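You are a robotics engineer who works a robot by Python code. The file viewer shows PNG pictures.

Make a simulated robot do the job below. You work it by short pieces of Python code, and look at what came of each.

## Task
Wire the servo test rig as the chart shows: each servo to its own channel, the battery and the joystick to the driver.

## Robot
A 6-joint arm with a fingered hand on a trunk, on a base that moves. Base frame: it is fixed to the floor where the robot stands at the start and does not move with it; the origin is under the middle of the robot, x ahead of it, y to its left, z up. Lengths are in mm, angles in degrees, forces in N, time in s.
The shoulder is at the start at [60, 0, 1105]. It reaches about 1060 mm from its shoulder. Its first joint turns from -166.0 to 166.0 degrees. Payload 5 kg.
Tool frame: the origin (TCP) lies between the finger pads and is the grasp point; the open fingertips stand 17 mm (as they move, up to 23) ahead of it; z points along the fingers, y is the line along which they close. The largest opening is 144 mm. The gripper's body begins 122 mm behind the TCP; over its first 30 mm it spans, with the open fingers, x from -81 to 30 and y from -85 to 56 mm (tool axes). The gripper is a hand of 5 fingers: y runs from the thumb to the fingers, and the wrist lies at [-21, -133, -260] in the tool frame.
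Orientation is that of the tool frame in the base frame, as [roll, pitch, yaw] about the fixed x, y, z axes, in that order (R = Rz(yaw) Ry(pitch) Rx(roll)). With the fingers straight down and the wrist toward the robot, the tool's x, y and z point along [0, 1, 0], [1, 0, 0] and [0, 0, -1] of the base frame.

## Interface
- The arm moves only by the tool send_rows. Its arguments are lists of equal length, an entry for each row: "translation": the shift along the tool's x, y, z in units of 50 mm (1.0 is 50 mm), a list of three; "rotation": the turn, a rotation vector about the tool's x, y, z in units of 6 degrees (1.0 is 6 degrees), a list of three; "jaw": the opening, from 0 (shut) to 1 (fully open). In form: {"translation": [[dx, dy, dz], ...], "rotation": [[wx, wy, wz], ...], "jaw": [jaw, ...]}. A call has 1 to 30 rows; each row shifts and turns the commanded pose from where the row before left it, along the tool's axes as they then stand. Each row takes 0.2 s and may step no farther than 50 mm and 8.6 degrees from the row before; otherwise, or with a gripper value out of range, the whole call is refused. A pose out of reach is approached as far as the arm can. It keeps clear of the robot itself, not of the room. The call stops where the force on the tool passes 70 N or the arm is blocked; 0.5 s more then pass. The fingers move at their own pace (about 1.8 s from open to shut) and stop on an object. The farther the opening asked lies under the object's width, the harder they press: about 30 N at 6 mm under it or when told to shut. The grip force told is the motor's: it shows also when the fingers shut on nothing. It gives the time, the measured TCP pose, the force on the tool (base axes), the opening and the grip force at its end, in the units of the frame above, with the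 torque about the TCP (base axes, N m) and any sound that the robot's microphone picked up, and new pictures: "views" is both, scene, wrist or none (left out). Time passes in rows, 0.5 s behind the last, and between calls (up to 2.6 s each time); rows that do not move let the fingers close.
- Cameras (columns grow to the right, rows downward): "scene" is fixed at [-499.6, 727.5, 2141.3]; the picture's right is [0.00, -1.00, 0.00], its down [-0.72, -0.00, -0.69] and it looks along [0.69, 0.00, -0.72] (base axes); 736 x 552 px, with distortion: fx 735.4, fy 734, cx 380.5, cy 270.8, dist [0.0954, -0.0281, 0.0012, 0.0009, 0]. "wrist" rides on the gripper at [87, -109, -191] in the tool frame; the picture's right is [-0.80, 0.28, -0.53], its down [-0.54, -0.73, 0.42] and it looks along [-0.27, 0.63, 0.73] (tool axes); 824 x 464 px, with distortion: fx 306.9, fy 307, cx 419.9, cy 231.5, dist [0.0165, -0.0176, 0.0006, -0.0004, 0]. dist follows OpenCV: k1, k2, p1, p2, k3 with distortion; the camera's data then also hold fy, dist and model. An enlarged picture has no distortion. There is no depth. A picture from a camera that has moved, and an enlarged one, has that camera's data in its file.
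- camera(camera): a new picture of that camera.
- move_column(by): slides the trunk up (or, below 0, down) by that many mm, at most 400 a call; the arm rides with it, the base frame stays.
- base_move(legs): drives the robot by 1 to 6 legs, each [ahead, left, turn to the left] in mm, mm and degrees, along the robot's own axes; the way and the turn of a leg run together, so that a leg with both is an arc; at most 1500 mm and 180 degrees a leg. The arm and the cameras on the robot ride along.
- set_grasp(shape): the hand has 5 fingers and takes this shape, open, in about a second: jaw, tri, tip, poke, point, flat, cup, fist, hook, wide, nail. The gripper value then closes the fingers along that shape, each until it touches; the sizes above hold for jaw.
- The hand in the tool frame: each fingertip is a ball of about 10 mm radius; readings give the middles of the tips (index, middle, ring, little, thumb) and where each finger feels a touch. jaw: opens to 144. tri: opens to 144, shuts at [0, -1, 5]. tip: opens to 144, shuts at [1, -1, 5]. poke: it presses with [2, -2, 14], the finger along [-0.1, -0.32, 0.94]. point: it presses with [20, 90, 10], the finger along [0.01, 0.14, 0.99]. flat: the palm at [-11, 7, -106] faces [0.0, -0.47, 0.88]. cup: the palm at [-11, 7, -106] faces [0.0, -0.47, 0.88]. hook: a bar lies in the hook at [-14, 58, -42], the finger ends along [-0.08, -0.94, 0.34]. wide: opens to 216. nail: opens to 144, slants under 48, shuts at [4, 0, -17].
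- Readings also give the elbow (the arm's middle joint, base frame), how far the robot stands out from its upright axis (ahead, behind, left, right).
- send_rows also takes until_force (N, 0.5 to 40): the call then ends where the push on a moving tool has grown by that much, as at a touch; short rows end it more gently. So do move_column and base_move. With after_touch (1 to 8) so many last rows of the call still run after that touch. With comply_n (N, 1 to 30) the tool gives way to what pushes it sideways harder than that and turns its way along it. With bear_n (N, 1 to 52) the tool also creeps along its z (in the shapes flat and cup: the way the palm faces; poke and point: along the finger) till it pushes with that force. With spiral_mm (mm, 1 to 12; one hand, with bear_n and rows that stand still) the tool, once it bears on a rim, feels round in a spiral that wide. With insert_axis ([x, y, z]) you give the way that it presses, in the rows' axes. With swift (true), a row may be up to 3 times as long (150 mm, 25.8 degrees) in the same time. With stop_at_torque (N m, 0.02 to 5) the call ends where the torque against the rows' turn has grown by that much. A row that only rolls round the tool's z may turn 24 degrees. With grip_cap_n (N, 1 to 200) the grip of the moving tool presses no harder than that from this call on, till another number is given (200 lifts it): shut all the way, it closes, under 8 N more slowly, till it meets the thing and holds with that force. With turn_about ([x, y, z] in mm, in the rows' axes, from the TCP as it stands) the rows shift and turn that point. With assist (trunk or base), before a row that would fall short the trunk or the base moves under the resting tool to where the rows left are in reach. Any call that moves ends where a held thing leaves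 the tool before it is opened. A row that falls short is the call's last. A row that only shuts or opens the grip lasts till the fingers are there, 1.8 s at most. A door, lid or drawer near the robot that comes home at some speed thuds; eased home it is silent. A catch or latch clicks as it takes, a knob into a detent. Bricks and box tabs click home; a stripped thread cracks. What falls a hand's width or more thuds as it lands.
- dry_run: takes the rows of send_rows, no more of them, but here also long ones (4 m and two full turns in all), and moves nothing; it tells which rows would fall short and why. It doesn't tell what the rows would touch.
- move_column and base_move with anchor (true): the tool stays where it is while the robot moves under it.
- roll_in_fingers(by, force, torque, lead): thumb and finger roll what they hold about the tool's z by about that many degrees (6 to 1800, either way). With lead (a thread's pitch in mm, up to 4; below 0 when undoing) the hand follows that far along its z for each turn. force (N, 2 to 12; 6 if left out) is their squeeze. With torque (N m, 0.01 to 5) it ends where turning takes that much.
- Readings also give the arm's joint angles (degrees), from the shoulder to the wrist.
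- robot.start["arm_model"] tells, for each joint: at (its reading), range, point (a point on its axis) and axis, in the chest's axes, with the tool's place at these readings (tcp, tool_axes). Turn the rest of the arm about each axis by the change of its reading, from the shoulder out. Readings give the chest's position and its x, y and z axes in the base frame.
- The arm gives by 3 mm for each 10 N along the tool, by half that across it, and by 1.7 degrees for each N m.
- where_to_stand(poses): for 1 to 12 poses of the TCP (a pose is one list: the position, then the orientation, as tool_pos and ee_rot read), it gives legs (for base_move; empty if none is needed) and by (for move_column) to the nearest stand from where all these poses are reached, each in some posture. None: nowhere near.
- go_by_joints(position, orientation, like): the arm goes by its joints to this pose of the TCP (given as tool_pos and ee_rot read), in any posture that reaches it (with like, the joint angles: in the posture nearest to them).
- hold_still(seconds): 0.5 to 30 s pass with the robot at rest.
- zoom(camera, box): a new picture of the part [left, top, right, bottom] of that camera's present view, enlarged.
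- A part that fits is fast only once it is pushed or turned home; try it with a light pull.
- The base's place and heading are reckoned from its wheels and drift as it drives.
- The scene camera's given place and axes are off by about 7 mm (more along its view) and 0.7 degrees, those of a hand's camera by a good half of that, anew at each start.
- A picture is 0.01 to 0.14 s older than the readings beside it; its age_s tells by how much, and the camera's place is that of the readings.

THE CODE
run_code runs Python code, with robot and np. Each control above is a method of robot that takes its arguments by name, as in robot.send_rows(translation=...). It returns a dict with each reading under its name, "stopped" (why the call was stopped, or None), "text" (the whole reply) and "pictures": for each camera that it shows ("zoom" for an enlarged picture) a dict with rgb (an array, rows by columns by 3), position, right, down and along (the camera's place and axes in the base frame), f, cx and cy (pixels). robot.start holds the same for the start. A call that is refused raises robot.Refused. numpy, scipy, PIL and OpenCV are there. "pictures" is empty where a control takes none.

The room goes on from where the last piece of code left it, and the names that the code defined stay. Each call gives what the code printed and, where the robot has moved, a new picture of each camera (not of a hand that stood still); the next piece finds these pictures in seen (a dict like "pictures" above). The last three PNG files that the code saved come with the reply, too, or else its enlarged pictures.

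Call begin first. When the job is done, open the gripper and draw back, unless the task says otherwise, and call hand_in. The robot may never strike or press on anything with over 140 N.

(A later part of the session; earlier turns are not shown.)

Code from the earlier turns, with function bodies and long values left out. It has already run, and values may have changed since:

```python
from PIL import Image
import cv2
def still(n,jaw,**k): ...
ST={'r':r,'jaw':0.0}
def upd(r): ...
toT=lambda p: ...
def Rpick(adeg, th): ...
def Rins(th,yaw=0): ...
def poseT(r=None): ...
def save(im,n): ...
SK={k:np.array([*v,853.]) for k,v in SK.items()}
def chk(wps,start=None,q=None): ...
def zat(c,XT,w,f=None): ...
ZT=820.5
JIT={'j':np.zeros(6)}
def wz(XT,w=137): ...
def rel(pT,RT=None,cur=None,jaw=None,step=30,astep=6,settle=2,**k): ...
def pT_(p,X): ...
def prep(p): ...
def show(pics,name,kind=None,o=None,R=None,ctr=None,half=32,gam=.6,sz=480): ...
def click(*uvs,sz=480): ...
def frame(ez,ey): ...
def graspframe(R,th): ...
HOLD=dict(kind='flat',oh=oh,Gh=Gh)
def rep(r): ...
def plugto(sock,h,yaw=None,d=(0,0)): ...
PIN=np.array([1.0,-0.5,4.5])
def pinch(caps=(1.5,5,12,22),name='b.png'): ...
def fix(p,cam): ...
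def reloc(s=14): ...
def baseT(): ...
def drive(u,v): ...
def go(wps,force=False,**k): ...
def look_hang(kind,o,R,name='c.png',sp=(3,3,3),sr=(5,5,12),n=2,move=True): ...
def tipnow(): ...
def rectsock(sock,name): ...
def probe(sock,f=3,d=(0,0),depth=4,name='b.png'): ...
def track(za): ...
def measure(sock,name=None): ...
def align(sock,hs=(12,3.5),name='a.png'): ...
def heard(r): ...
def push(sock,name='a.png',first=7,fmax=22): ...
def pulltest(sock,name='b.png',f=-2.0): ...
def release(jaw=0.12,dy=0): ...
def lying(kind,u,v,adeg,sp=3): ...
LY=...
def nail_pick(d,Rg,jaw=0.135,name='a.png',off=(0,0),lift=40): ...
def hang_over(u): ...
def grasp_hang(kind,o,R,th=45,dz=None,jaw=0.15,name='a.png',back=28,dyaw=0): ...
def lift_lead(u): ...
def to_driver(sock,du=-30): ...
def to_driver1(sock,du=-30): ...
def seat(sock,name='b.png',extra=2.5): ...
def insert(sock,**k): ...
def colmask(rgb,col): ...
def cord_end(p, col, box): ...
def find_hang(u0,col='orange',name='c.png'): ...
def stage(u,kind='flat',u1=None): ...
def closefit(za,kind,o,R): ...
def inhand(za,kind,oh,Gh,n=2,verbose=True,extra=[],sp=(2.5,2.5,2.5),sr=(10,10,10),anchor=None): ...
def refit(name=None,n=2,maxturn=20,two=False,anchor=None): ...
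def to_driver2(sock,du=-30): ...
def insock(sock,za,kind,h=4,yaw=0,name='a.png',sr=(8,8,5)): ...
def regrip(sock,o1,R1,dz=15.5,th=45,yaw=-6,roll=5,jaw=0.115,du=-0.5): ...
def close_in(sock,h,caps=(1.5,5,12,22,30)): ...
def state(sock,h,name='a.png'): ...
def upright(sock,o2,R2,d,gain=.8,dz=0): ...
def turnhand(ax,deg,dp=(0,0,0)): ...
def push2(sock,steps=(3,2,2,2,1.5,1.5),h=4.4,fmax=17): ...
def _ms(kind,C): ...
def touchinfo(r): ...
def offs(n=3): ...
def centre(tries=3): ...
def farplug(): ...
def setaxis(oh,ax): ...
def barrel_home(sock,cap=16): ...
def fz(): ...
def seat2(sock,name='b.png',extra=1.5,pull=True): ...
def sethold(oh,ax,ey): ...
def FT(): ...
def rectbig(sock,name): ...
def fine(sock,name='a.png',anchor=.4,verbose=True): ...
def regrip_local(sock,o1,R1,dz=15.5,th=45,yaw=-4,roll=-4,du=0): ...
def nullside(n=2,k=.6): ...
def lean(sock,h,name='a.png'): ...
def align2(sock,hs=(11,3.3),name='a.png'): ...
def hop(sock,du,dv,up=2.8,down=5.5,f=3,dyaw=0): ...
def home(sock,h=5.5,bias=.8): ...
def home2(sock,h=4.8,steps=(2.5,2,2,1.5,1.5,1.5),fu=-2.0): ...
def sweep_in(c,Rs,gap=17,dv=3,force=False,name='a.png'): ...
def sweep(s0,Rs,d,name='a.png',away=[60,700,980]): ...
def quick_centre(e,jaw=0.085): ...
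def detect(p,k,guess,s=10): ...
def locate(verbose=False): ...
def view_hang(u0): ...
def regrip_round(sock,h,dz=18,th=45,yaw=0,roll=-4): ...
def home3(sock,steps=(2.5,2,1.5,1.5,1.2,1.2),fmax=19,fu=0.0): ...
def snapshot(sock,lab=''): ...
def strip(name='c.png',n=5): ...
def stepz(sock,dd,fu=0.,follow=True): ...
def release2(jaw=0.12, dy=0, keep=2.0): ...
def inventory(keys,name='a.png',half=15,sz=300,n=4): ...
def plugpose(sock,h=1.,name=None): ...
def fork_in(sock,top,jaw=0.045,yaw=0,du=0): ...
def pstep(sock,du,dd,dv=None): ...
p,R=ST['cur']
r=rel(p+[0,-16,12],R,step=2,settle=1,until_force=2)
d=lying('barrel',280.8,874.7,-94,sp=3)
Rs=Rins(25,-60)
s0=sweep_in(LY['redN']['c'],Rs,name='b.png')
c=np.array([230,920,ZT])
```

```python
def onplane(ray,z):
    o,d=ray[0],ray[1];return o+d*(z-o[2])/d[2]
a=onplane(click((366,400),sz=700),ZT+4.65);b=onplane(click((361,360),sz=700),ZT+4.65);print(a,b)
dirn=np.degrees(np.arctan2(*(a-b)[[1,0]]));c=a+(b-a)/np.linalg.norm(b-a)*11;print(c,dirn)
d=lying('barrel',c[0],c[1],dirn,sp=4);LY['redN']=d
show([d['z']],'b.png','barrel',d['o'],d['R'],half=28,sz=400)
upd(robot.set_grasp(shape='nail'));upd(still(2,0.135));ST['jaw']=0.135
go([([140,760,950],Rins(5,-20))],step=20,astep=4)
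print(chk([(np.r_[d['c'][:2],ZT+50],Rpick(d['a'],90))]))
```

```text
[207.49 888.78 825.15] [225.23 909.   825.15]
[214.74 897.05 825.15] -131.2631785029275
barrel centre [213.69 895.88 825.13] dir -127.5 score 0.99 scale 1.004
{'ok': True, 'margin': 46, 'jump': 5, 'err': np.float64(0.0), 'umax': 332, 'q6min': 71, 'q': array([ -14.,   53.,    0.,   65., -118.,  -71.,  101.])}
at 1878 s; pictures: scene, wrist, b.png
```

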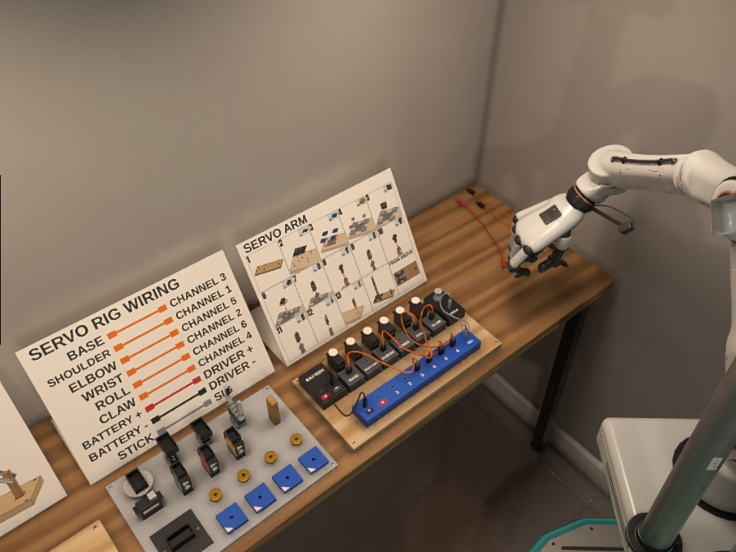

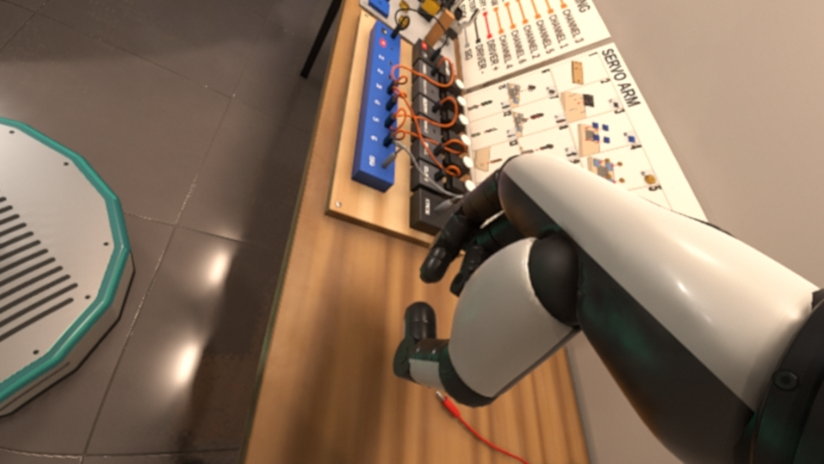

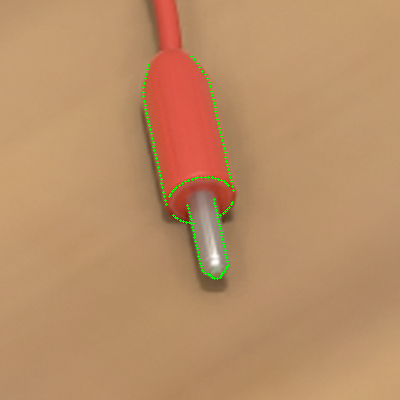

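```python
nail_pick(d,Rpick(d['a'],90),jaw=0.13)
```

```text
locate 1 [214.5  896.51 869.23] reading [214.67 896.71 869.1 ]
locate 1 [214.08 899.38 825.69] reading [215.23 899.33 825.5 ]
STOP stopped in row 10: the force on the tool changed by as much as was asked; the commanded pose now lies on the row's line, as far along as the tool got
{'contact_force': [-0.4, 1.0, 1.4], 'touch': [[9.3, 13.0, -5.7], None, None, None, None], 'width': 19.0, 'gripper_force': 0.1} [] stopped in row 10: the force on the tool changed by as much as was asked; the commanded pose now lies on the row's line, as far along as the tool got
locate 0 [215.85 897.19 814.45] reading [216.27 897.74 814.2 ]
{'contact_force': [0.3, 1.1, 3.4], 'touch': [[4.4, 3.8, -11.3], None, None, None, [3.9, -5.3, -13.3]], 'width': 3.8, 'gripper_force': 4.8} [] None
{'contact_force': [0.1, 0.3, 0.0], 'touch': [[3.1, 3.8, -11.4], None, None, None, [3.3, -4.8, -13.2]], 'width': 3.0, 'gripper_force': 5.3} [] None
at 1892 s; pictures: scene, wrist, a.png
```

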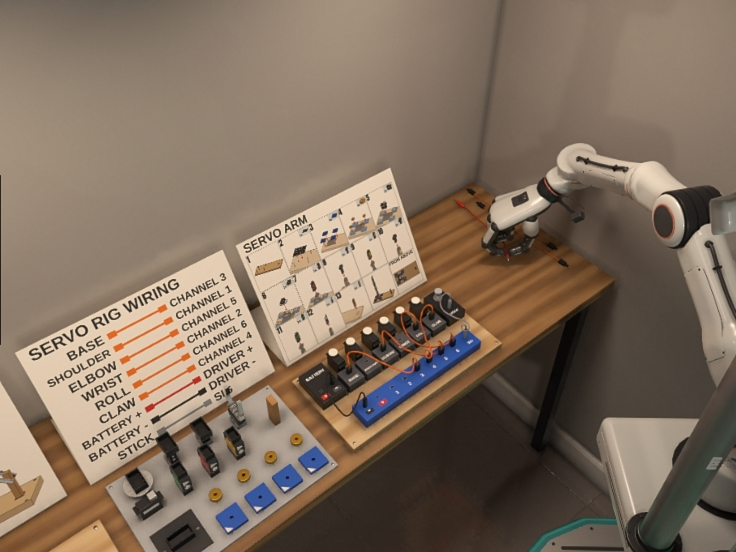

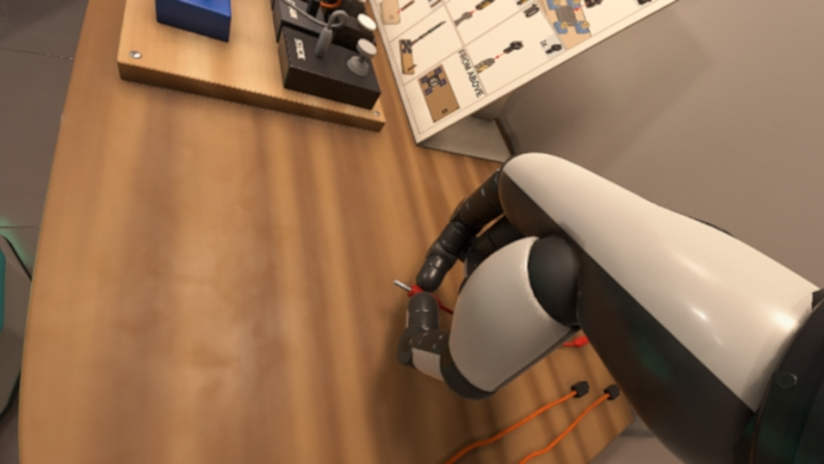

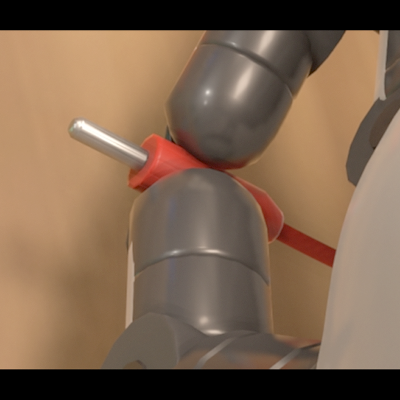

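```python
o,R,s=stage(150,'barrel',150)
```

```text
{'contact_force': [0.2, 0.6, 0.0], 'touch': [[1.2, 3.8, -10.0], None, None, None, [2.5, -5.2, -10.9]], 'width': 2.8, 'gripper_force': 8.1} [] None
{'contact_force': [-0.2, -1.2, -0.6], 'touch': [[0.1, 3.4, -8.0], None, None, None, [2.9, -5.2, -12.8]], 'width': 2.8, 'gripper_force': 8.2} [] None
hang [170.39 666.9  769.24] score 0.68 each [0.55, 0.81] axis [-0.08 -0.07 -0.99] yaw 25.8
at 1915 s; pictures: scene, wrist, c.png
```

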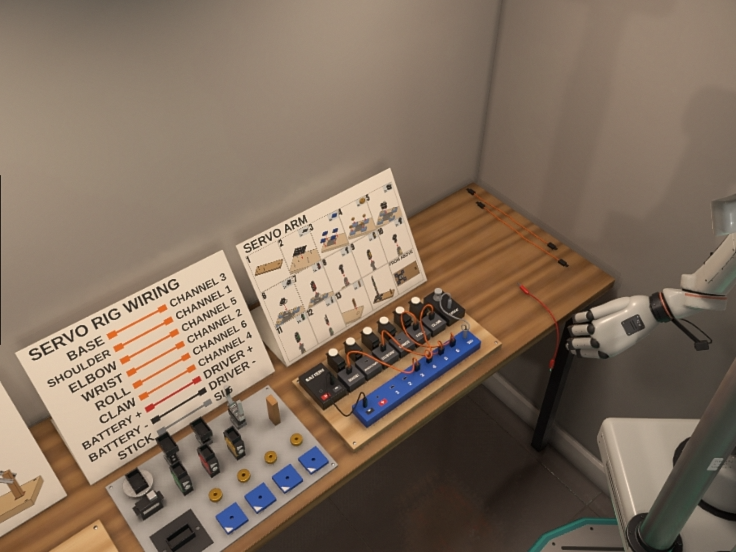

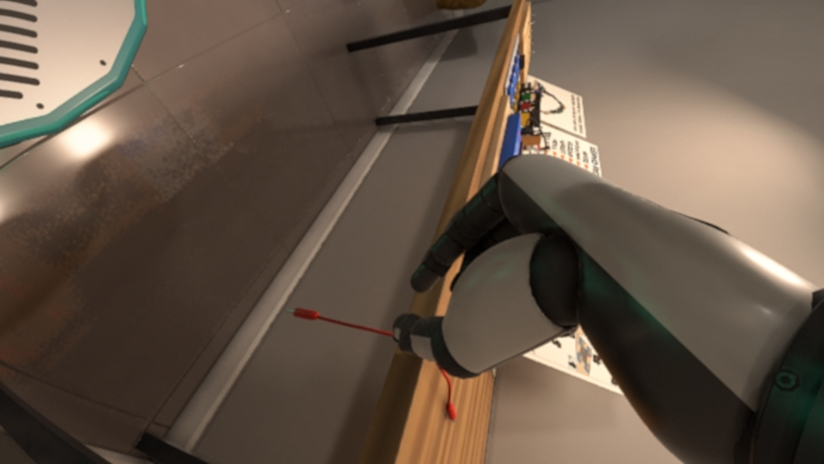

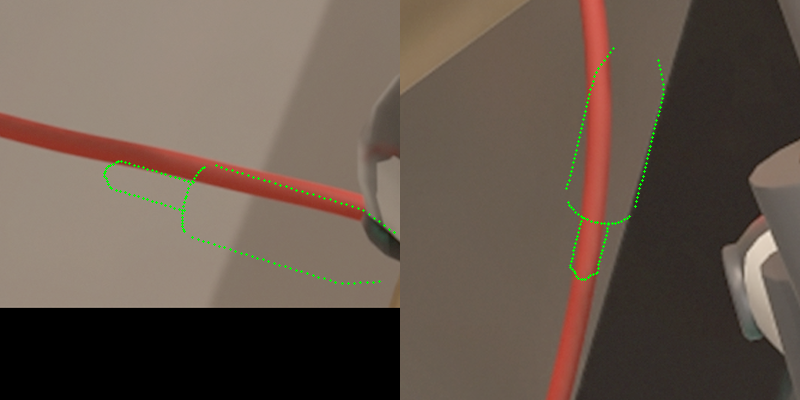

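```python
JIT['j']=np.zeros(6)
c=np.array([165,668,690.]);za=wz(c,260);zb=zat('scene',c,100);show([za,zb],'a.png',ctr=c,half=60,sz=500)
```

```text
at 1915 s; pictures: a.png
```

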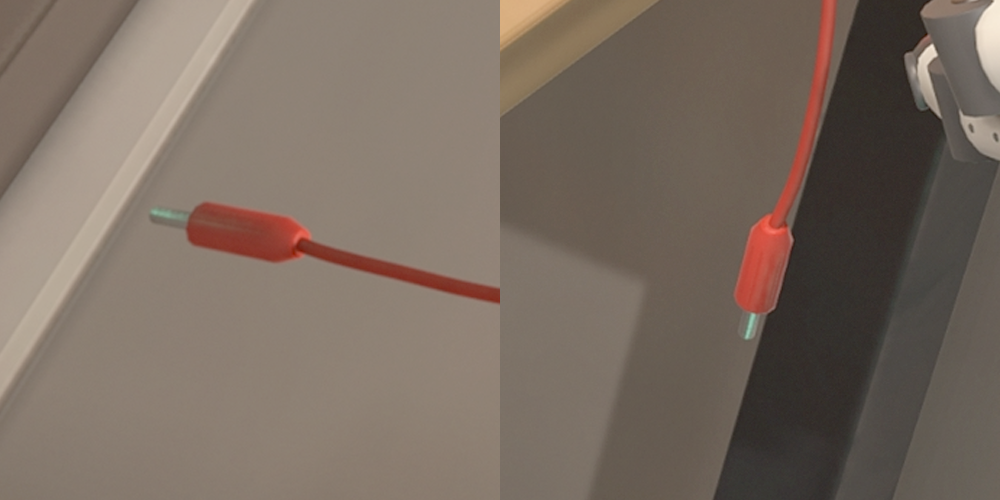

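```python
a,e=click((196,222),(753,306),sz=500);print('hanging shoulder',a,e);HANG0=a
go([([150,610,900],Rins(35)),([140,680,960],Rins(15,-10))],step=20,astep=4,settle=0)
c=np.array([150,790,ZT]);show([zat('scene',c,140)],'a.png',ctr=c,half=110,sz=700)
```

```text
hanging shoulder [162.91 662.35 676.88] [0.44, 0.44]
at 1918 s; pictures: scene, wrist, a.png
```

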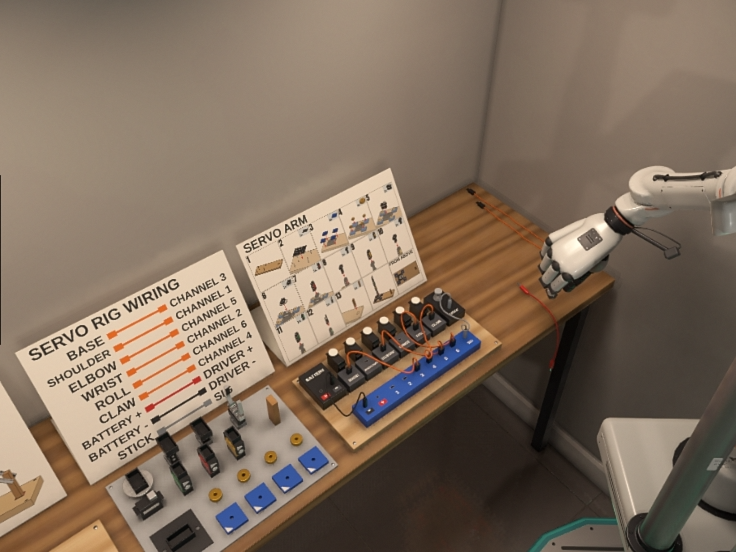

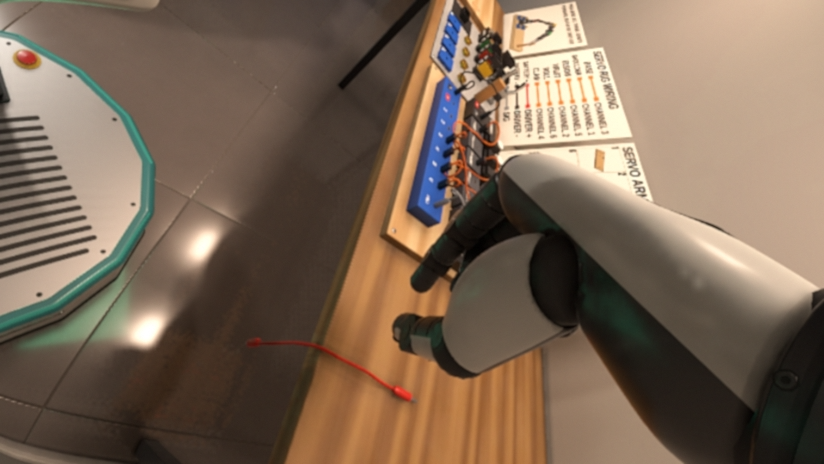

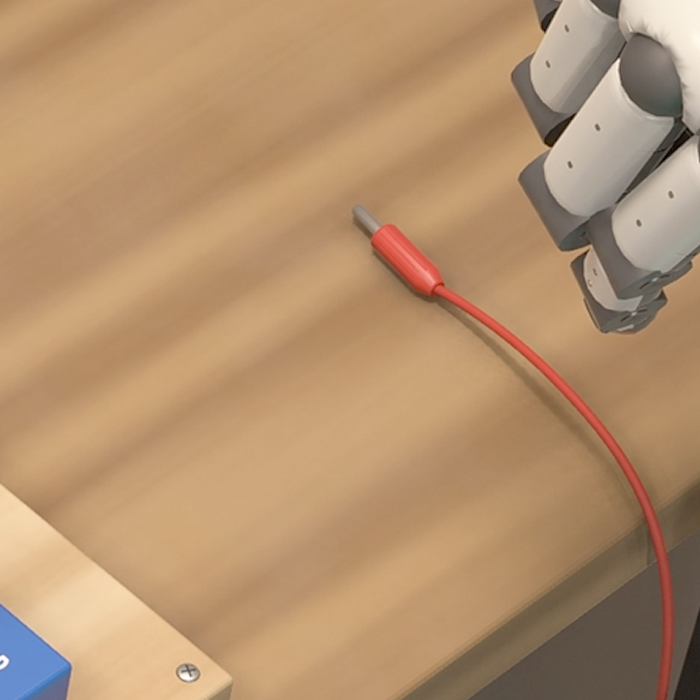

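```python
a=onplane(click((381,235),sz=700),ZT+4.65);b=onplane(click((436,287),sz=700),ZT+4.65);print(a,b)
dirn=np.degrees(np.arctan2(*(a-b)[[1,0]]));c=a+(b-a)/np.linalg.norm(b-a)*11;print(c,dirn)
d=lying('barrel',c[0],c[1],dirn,sp=3)
show([d['z']],'b.png','barrel',d['o'],d['R'],half=28,sz=400)
upd(robot.set_grasp(shape='nail'));upd(still(2,0.135));ST['jaw']=0.135
Rg=Rpick(d['a']-180,90)
print(chk([(np.r_[d['c'][:2],ZT+50],Rg),(np.r_[d['c'][:2]+[0,85],ZT+5],Rg)]))
```

```text
[189.86 814.85 825.15] [186.7  788.8  825.15]
[188.54 803.93 825.15] 83.0930298635926
barrel centre [188.5  803.6  825.17] dir 80.8 score 0.98 scale 1.003
{'ok': True, 'margin': 35, 'jump': 9, 'err': np.float64(0.0001), 'umax': 323, 'q6min': 73, 'q': array([ -17.,   67.,    0.,   47., -115.,  -95.,   94.])}
at 1921 s; pictures: scene, wrist, b.png
```

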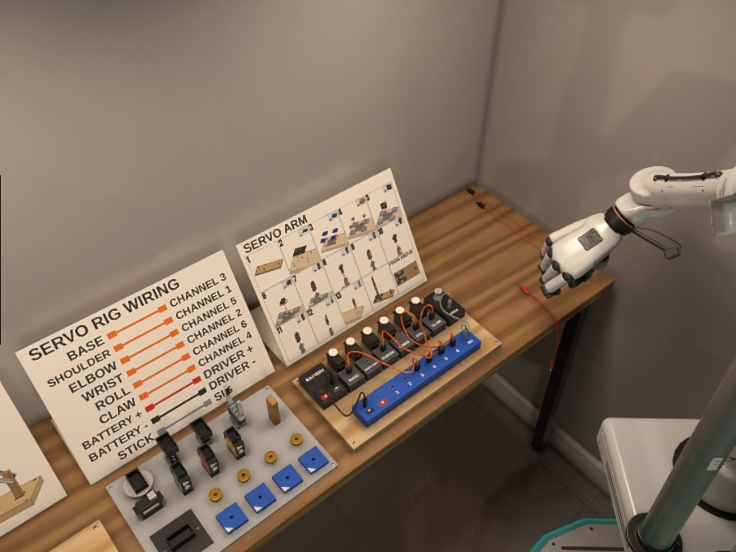

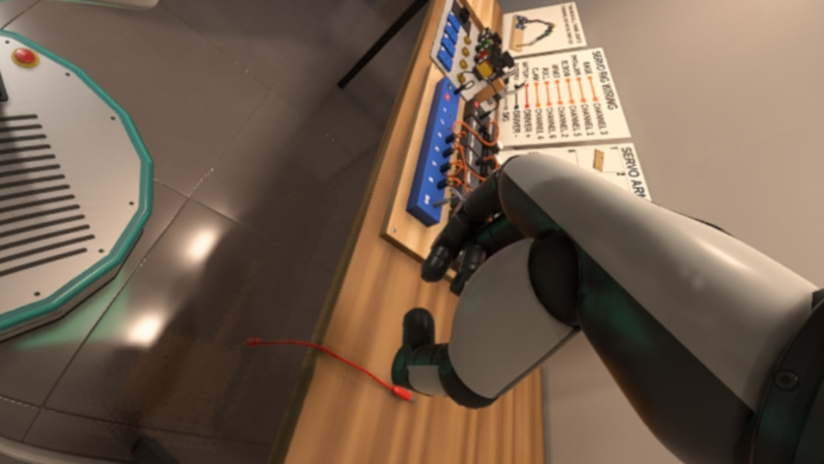

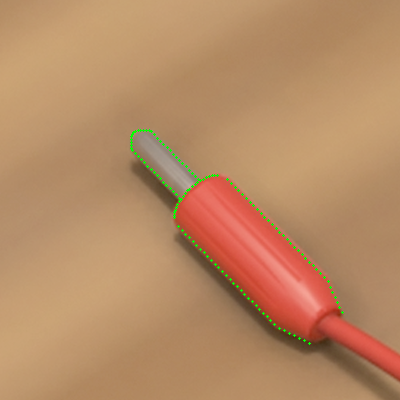

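```python
nail_pick(d,Rg,jaw=0.13,lift=8)
p,R=poseT();ST['cur']=(p,R)
r=rel(p+[-8,85,0],R,step=4,settle=2,until_force=4);rep(r)
p,R=ST['cur'];r=rel(p+[0,0,-10],R,step=1.2,settle=0,until_force=2);rep(r)
c=p+[0,0,-5];show([wz(c,200),zat('scene',np.array([170,740,ZT-20]),170)],'a.png',ctr=c,half=60,sz=400)
show([zat('scene',np.array([170,720,ZT-20]),170)],'b.png',ctr=np.array([170,720,ZT-20]),half=140,sz=600)
```

```text
locate 15 [189.25 805.29 870.57] reading [189.94 806.1  869.8 ]
locate 10 [187.85 805.92 827.34] reading [188.22 807.48 825.4 ]
STOP stopped in row 11: the force on the tool changed by as much as was asked; the commanded pose now lies on the row's line, as far along as the tool got
{'contact_force': [-0.8, -0.1, 2.3], 'touch': [[8.9, 14.8, -5.2], None, None, None, None], 'width': 19.1, 'gripper_force': 0.0} [] stopped in row 11: the force on the tool changed by as much as was asked; the commanded pose now lies on the row's line, as far along as the tool got
locate 10 [189.21 805.05 815.4 ] reading [189.9  805.88 814.  ]
{'contact_force': [-1.0, 0.1, 3.6], 'touch': [[5.7, 3.6, -10.4], None, None, None, [3.8, -5.7, -13.0]], 'width': 4.3, 'gripper_force': 5.3} [] None
{'contact_force': [-0.8, -0.8, 0.2], 'touch': [[1.9, 3.2, -9.5], None, None, None, [2.0, -4.6, -11.8]], 'width': 4.3, 'gripper_force': 5.5} [] None
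{'contact_force': [-0.1, 0.2, -1.1], 'touch': [[1.5, 2.6, -9.1], None, None, None, [1.0, -4.6, -11.1]], 'width': 2.9, 'gripper_force': 7.6} [] None
STOP stopped in row 8: the force on the tool changed by as much as was asked; the commanded pose now lies on the row's line, as far along as the tool got
{'contact_force': [0.2, 0.1, -0.7], 'touch': [[2.1, 3.6, -10.1], None, None, None, [2.0, -5.2, -12.0]], 'width': 3.1, 'gripper_force': 8.1} [] stopped in row 8: the force on the tool changed by as much as was asked; the commanded pose now lies on the row's line, as far along as the tool got
at 1941 s; pictures: scene, wrist, a.png, b.png
```

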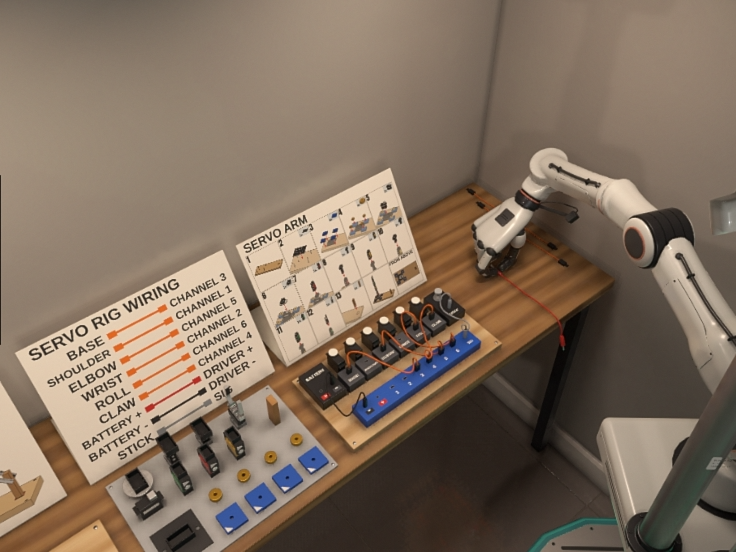

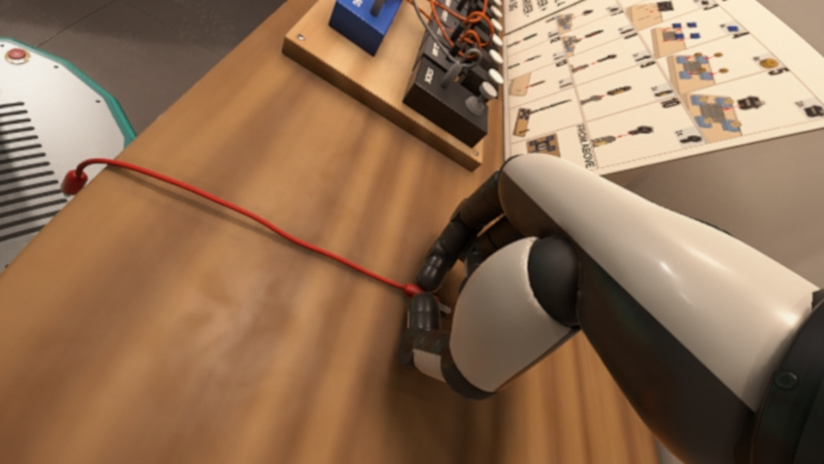

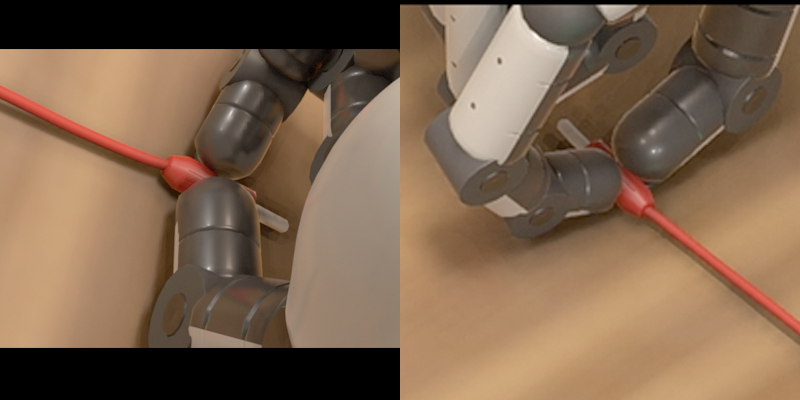

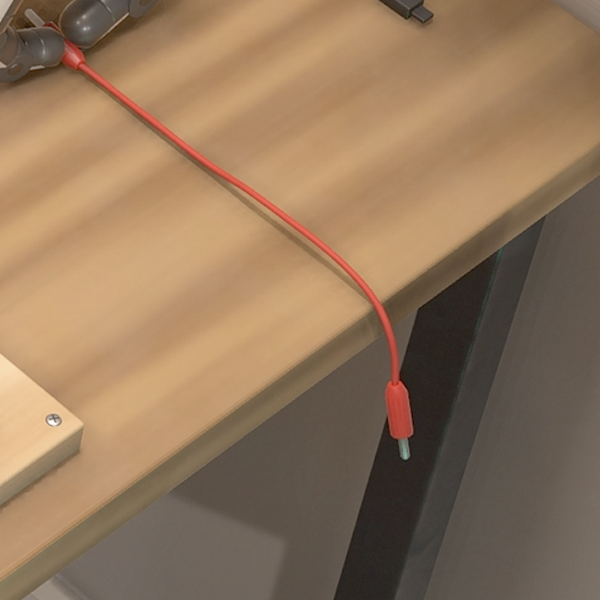

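```python
p,R=poseT();print(p);ST['cur']=(p,R)
if p[2]>815.5: rel([p[0],p[1],815.2],R,step=.8,settle=1)
p,R=ST['cur'];r=rel(p,R,jaw=0.135,settle=5);rep(r)
go([(p+[0,0,45],R)],step=8,settle=0)
go([([175,720,930],Rins(15)),([175,610,890],Rins(35))],step=20,astep=4,settle=0)
upd(robot.set_grasp(shape='tip'));upd(still(3,0.15));ST['jaw']=0.15
go([([185,612,822],Rins(42))],step=16,astep=4);upd(robot.hold_still(seconds=1));JIT['j']=np.zeros(6)
c=np.array([168,662,765.]);za=wz(c,260);zb=zat('scene',c,100);show([za,zb],'a.png',ctr=c,half=50,sz=500)
```

```text
[179.58 891.11 815.3 ]
{'contact_force': [-0.1, 0.7, 0.6], 'touch': None, 'width': 19.7, 'gripper_force': 0.0} [] None
at 1956 s; pictures: scene, wrist, a.png
```

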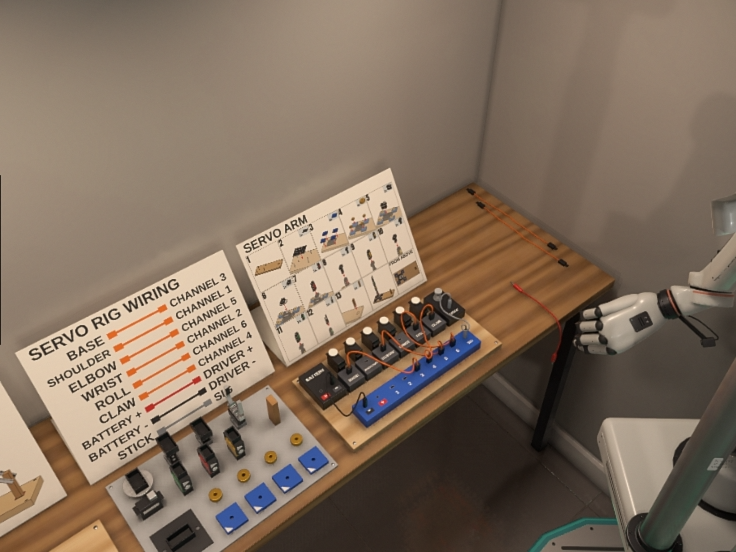

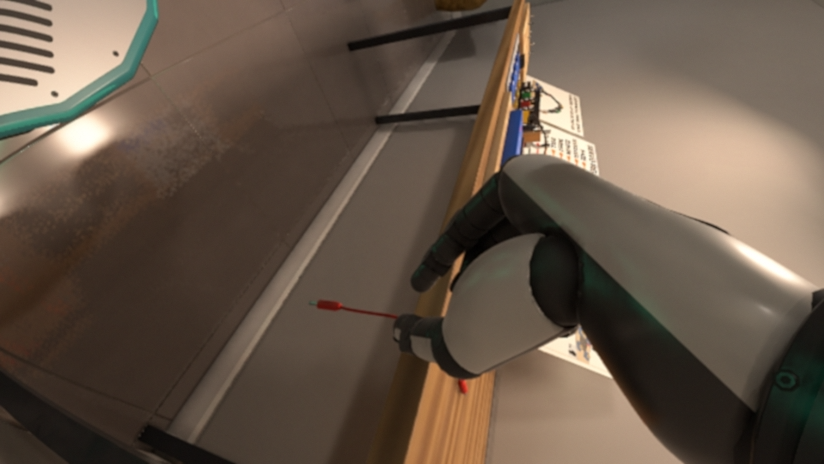

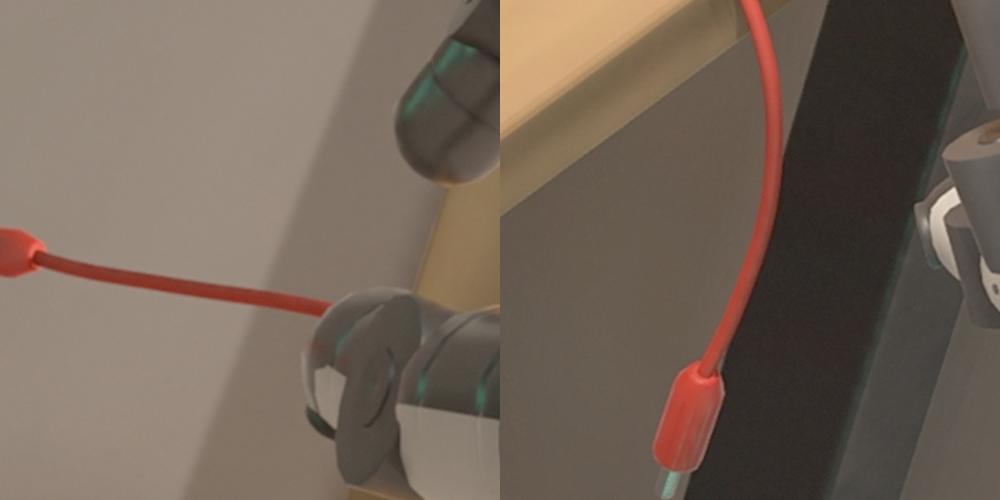

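```python
c=np.array([165,662,715.]);za=wz(c,200);zb=zat('scene',c,80);show([za,zb],'a.png',ctr=c,half=40,sz=500)
MAPA=ST['maps']
print(ST['r']['fingertips'])
p,R=poseT();c=p+R@[-40,30,-30];zh=zat('scene',c,110)
show([zh],'b.png',ctr=c,half=85,sz=700)
im=np.array(Image.open('b.png')).copy();pp,k,t=ST['maps'][0]
for f in ST['r']['fingertips']:
    q=pT_(pp,p+R@np.array(f))[0]*k+t;cv2.circle(im,tuple(int(x) for x in q),4,(0,255,0),-1)
for ax,col in zip(np.eye(3),((255,0,0),(0,255,0),(0,0,255))):
    q=pT_(pp,np.array([p,p+R@ax*30]))*k+t;cv2.line(im,tuple(int(x) for x in q[0]),tuple(int(x) for x in q[1]),col,2)
save(im,'b.png')
print(R.T@(toT(pp['position'])-p))
```

```text
[[0.8, 21.5, 6.6], [-11.2, -4.7, -67.2], [-35.3, -9.8, -79.0], [-52.6, -12.5, -87.3], [-0.3, -21.8, 4.5]]
[ -492.23  1071.99 -1326.68]
at 1956 s; pictures: a.png, b.png
```

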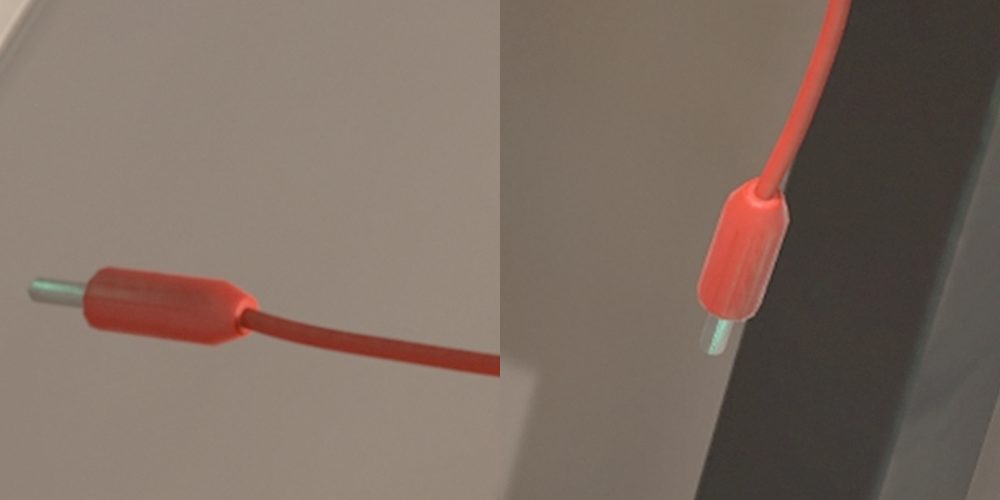

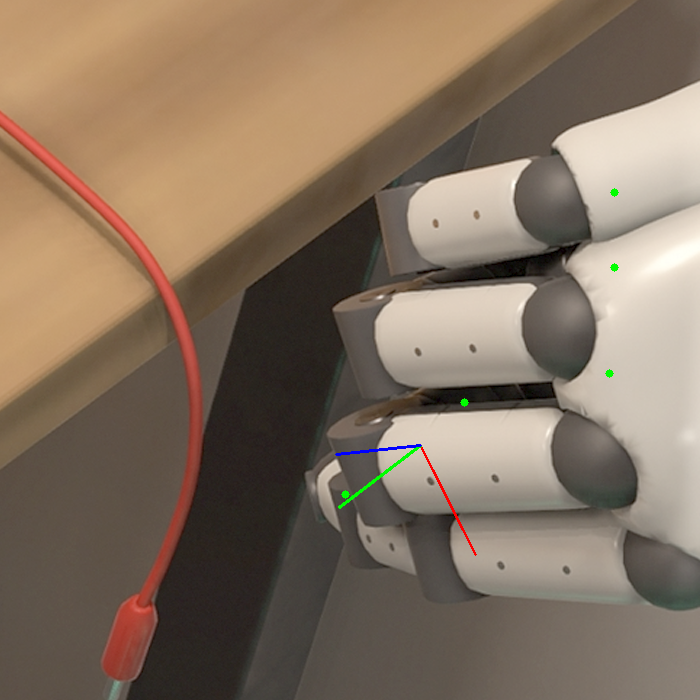

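```python
KN=[]
for px,x in (((330,437),-24),((334,308),-49),((377,190),-70)):
    o_,d_=click(px,sz=700)[:2];o_=R.T@(o_-p);d_=R.T@d_;q=o_+d_*(x-o_[0])/d_[0];print(q);KN.append(q)
ST['maps']=MAPA;a,e=click((95,297),(725,305),sz=500);print('shoulder',a,e)
for th in (45,48,51,54,57,60):
    Rg=Rins(th);pg=a+[0,0,16]-Rg@PIN
    print(th,[np.round((pg+Rg@(q+[0,0,4]))[1:]).tolist() for q in KN])
```

```text
[-24.    42.25 -24.33]
[-49.    25.16 -25.68]
[-70.     8.13 -38.03]
shoulder [173.44 668.1  687.74] [0.19, 0.19]
45 [[668.0, 739.0], [685.0, 758.0], [691.0, 781.0]]
48 [[666.0, 739.0], [682.0, 758.0], [687.0, 782.0]]
51 [[665.0, 739.0], [679.0, 759.0], [683.0, 783.0]]
54 [[663.0, 739.0], [676.0, 760.0], [679.0, 784.0]]
57 [[661.0, 738.0], [673.0, 760.0], [674.0, 784.0]]
60 [[659.0, 738.0], [670.0, 760.0], [670.0, 784.0]]
at 1956 s; pictures: none, as the robot has not moved
```

```python
o,R,s=look_hang('barrel',a,frame([0,0,-1],[-1,0,0]),sp=(2,2,2),sr=(6,6,.5),n=2)
Rh=frame(R[:,2],[-1,0,0]);print(Rh[:,2])
Rg,G=graspframe(Rh,50);pg=o-15.5*Rh[:,2]-Rg@PIN;print('hand angle',np.degrees(np.arccos(-Rg[2,2])),[np.round((pg+Rg@(q+[0,0,4]))[1:]).tolist() for q in KN])
```

```text
hang [173.53 668.02 690.14] score 0.98 each [1.0, 0.97] axis [-0.01  0.04 -1.  ] yaw -2.8
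[-0.01  0.04 -1.  ]
hand angle 52.37030281893526 [[663.0, 741.0], [677.0, 761.0], [680.0, 785.0]]
at 1958 s; pictures: scene, wrist, c.png
```

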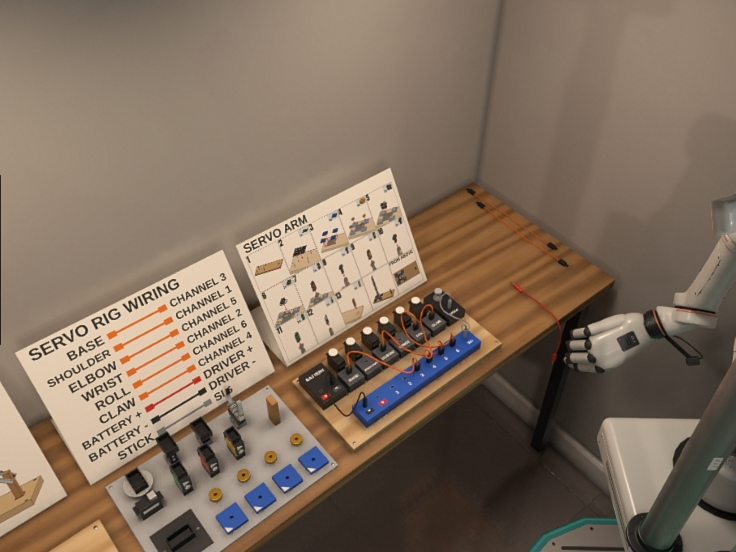

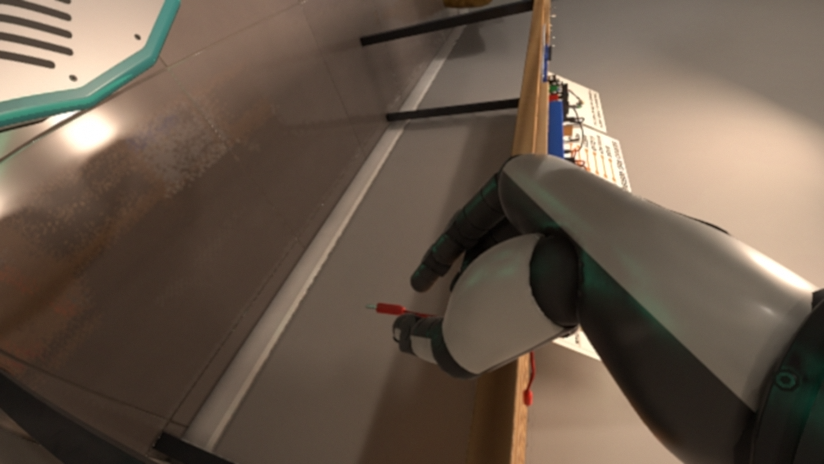

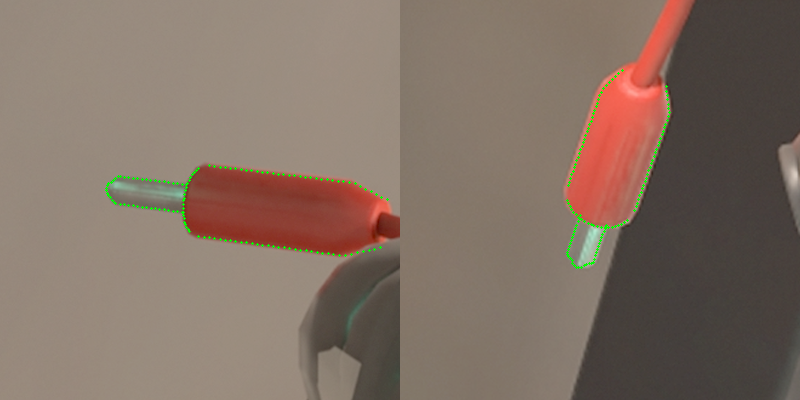

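```python
grasp_hang('barrel',o,Rh,th=48,dz=15.5,jaw=0.15);rep(ST['r'])
ST['jaw']=0;r=upd(still(3,0,grip_cap_n=1.5));touchinfo(r)
e=offs();print('offset',e)
if abs(e)>2.3: quick_centre(e);print('offset',offs())
```

```text
pinch point in plug frame [ -1.4    0.65 -14.92] score 1.00 scale 1.002
{'contact_force': [0.6, -0.1, -0.1], 'touch': None, 'width': 21.6, 'gripper_force': 0.0} [] None
w 6.7 F 1.4 idx [ 2.3 10.6  6.2] th [ -0.9 -16.4   3.9] contact-tip (plug axes) [-2.13 -8.   -1.32] [-1.25  9.1   0.86]
offset -2.8732847359715223
w 4.6 F 1.7 idx [ 2.4 12.1  6.5] th [  0.5 -16.2   3.6] contact-tip (plug axes) [ 1.06 -8.1  -1.36] [ 0. 11.  0.]
offset 0.561723322890907
at 1968 s; pictures: scene, wrist, a.png
```

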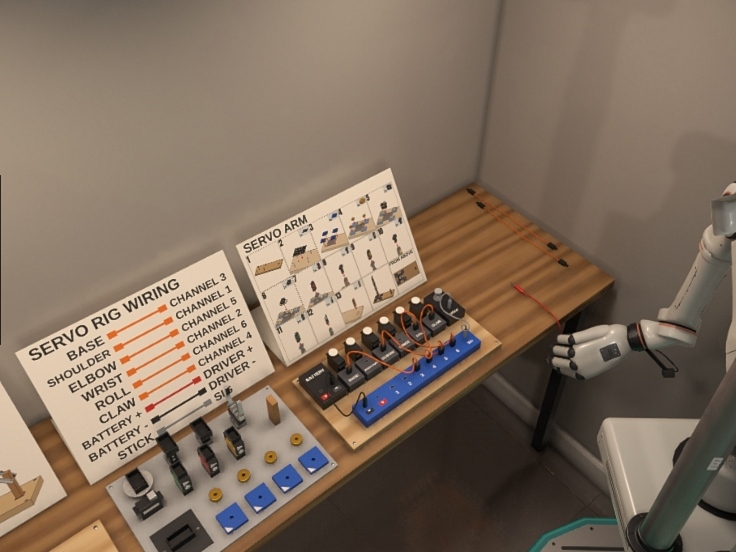

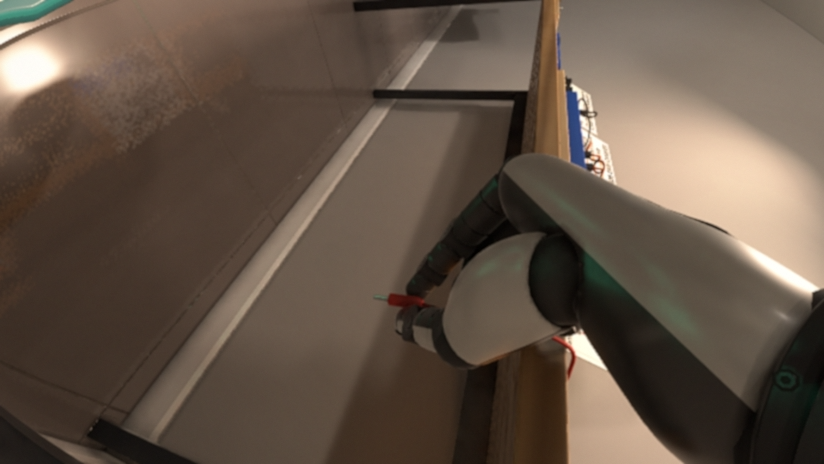

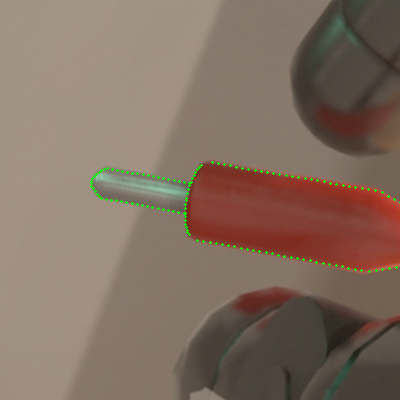

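```python
pinch(caps=(4,9));print(offs())
p,R=ST['cur'];u=165
wps=[([p[0],640,p[2]+5],R),([u,638,800],Rins(48)),([u,652,850],Rins(42)),([u,690,930],Rins(38)),([u,770,1040],Rins(35)),([u,800,1130],Rins(32)),([u-40,770,1175],Rins(30))]
print(chk(wps))
go(wps[:3],step=8,astep=3,settle=0,until_force=5);rep(ST['r']);touchinfo(ST['r'])
go(wps[3:],step=12,astep=3,settle=0);upd(still(3,0));touchinfo(ST['r'])
```

```text
4 7.0 3.8 [[2.0, 3.9, 4.6], None, None, None, [1.8, -6.5, 3.8]]
9 3.0 8.7 [[2.5, 4.1, 5.0], None, None, None, [0.7, -6.6, 4.0]]
score 1.00 scale 1.002 shoulder [16.56 -2.2  17.84] axis [ 0.73 -0.08  0.68] theta 46.8 ey [0.05 1.   0.05] pinch in plug [ -0.73   0.05 -20.31]
1.6226444497018375
{'ok': True, 'margin': 13, 'jump': 10, 'err': np.float64(0.0), 'umax': 308, 'q6min': 68, 'q': array([ -13.,    8.,    0.,   93., -105.,  -92.,   71.])}
{'contact_force': [-0.9, -0.4, 0.2], 'touch': [[1.7, 3.8, 4.5], None, None, None, [2.5, -6.9, 4.0]], 'width': 3.3, 'gripper_force': 8.8} [] None
w 3.3 F 8.8 idx [ 2.1 10.5  5.5] th [ -0.7 -15.1   4.5] contact-tip (plug axes) [ 0.45 -6.75 -0.47] [2.56 8.33 1.37]
w 3.3 F 9.1 idx [ 2.1 10.5  5.5] th [ -0.7 -15.1   4.5] contact-tip (plug axes) [ 0.14 -6.17  0.61] [2.2  9.43 1.34]
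at 1989 s; pictures: scene, wrist, b.png
```

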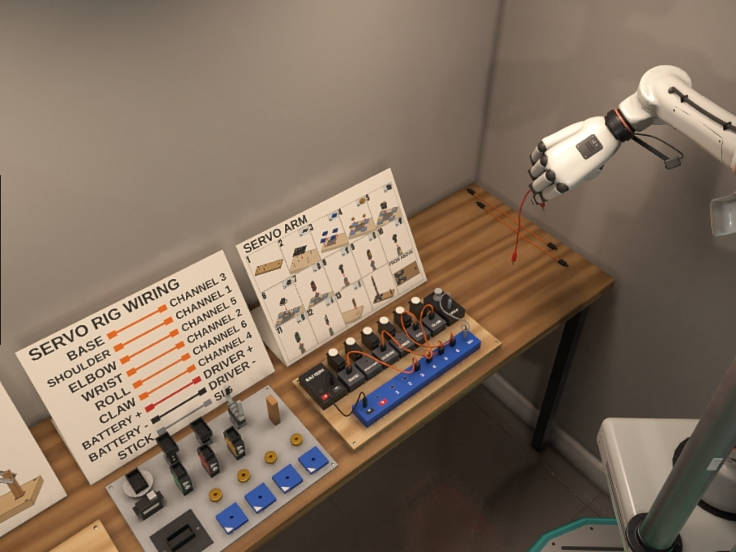

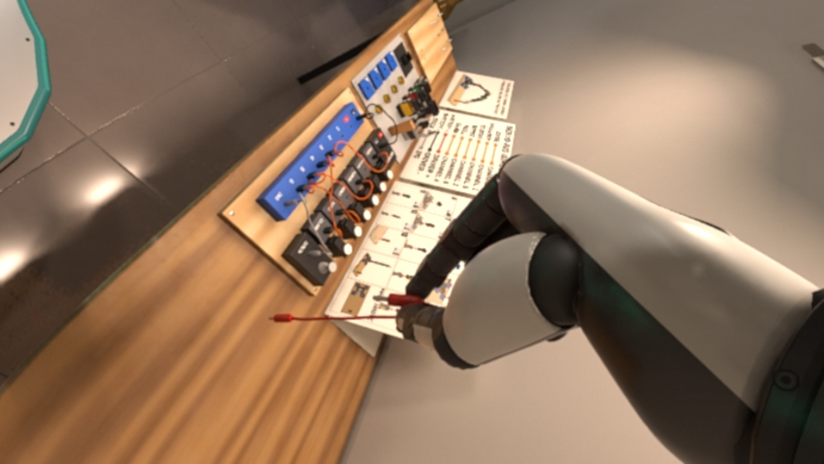

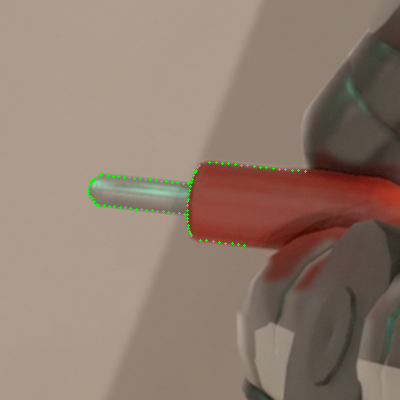

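```python
drive(-150,50);touchinfo(ST['r']);reloc()
refit('b.png',n=1)
```

```text
base [-156.38   50.44] None
w 3.3 F 9.0 idx [ 2.1 10.5  5.5] th [ -0.7 -15.1   4.5] contact-tip (plug axes) [-0.22 -6.75  0.86] [1.63 9.04 1.5 ]
20 offset [-2.46 -0.96] sd [0.18 0.21]
reloc [ 1.04 -0.89 -0.1 ] inliers 18 of 20
score 1.00 scale 1.004 shoulder [17.02 -2.17 17.12] axis [ 0.74 -0.08  0.67] theta 47.9 ey [0.06 1.   0.05] pinch in plug [ -1.33  -0.05 -19.71]
  turned 1.1 since last sockets 21
at 1993 s; pictures: scene, wrist, b.png
```

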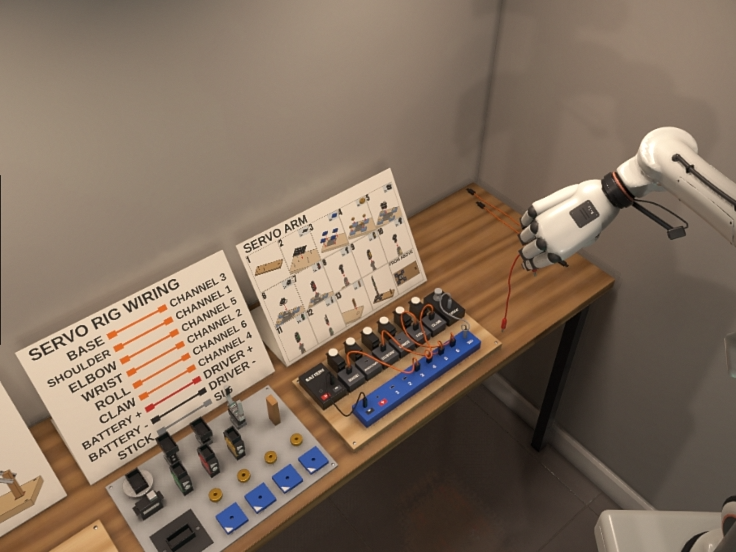

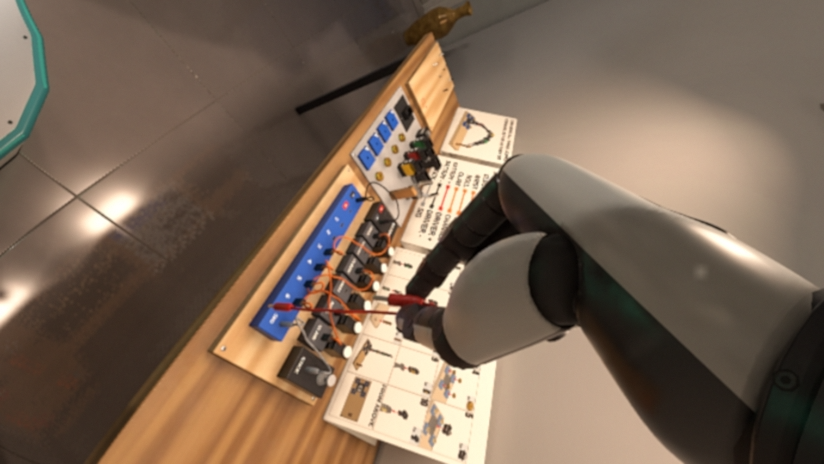

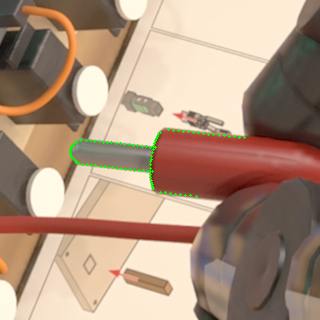

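```python
HOLD['yaw']=20;sock='D+';u=SK[sock][0]-14
wps=[([-100,605,1165],Rins(32)),([u,605,1140],Rins(35)),([u,605,1020],Rins(40)),([u,620,965],Rins(42)),([u,680,955],Rins(44,10))]
print(chk(wps+[plugto(sock,26)]))
go(wps,step=14,astep=3,settle=0);upd(still(2,0));touchinfo(ST['r'])
refit('b.png',n=1)
c=SK[sock]+[0,-30,10];show([wz(c,330),zat('scene',c,140)],'a.png',ctr=c,half=90,sz=500)
```

```text
{'ok': True, 'margin': 13, 'jump': 12, 'err': np.float64(0.0001), 'umax': 86, 'q6min': 34, 'q': array([-39.,  35.,   0., 101., -80., -65.,  12.])}
w 5.4 F 9.3 idx [ 2.1 10.5  5.5] th [  0.3 -14.    3.9] contact-tip (plug axes) [ 0.29 -7.   -0.91] [1.56 8.58 0.59]
score 1.00 scale 1.004 shoulder [17.59 -1.77 15.95] axis [ 0.75 -0.09  0.65] theta 49.0 ey [0.06 1.   0.06] pinch in plug [ -1.8   -0.42 -19.97]
  turned 1.1 since last sockets 10
at 2006 s; pictures: scene, wrist, b.png, a.png
```

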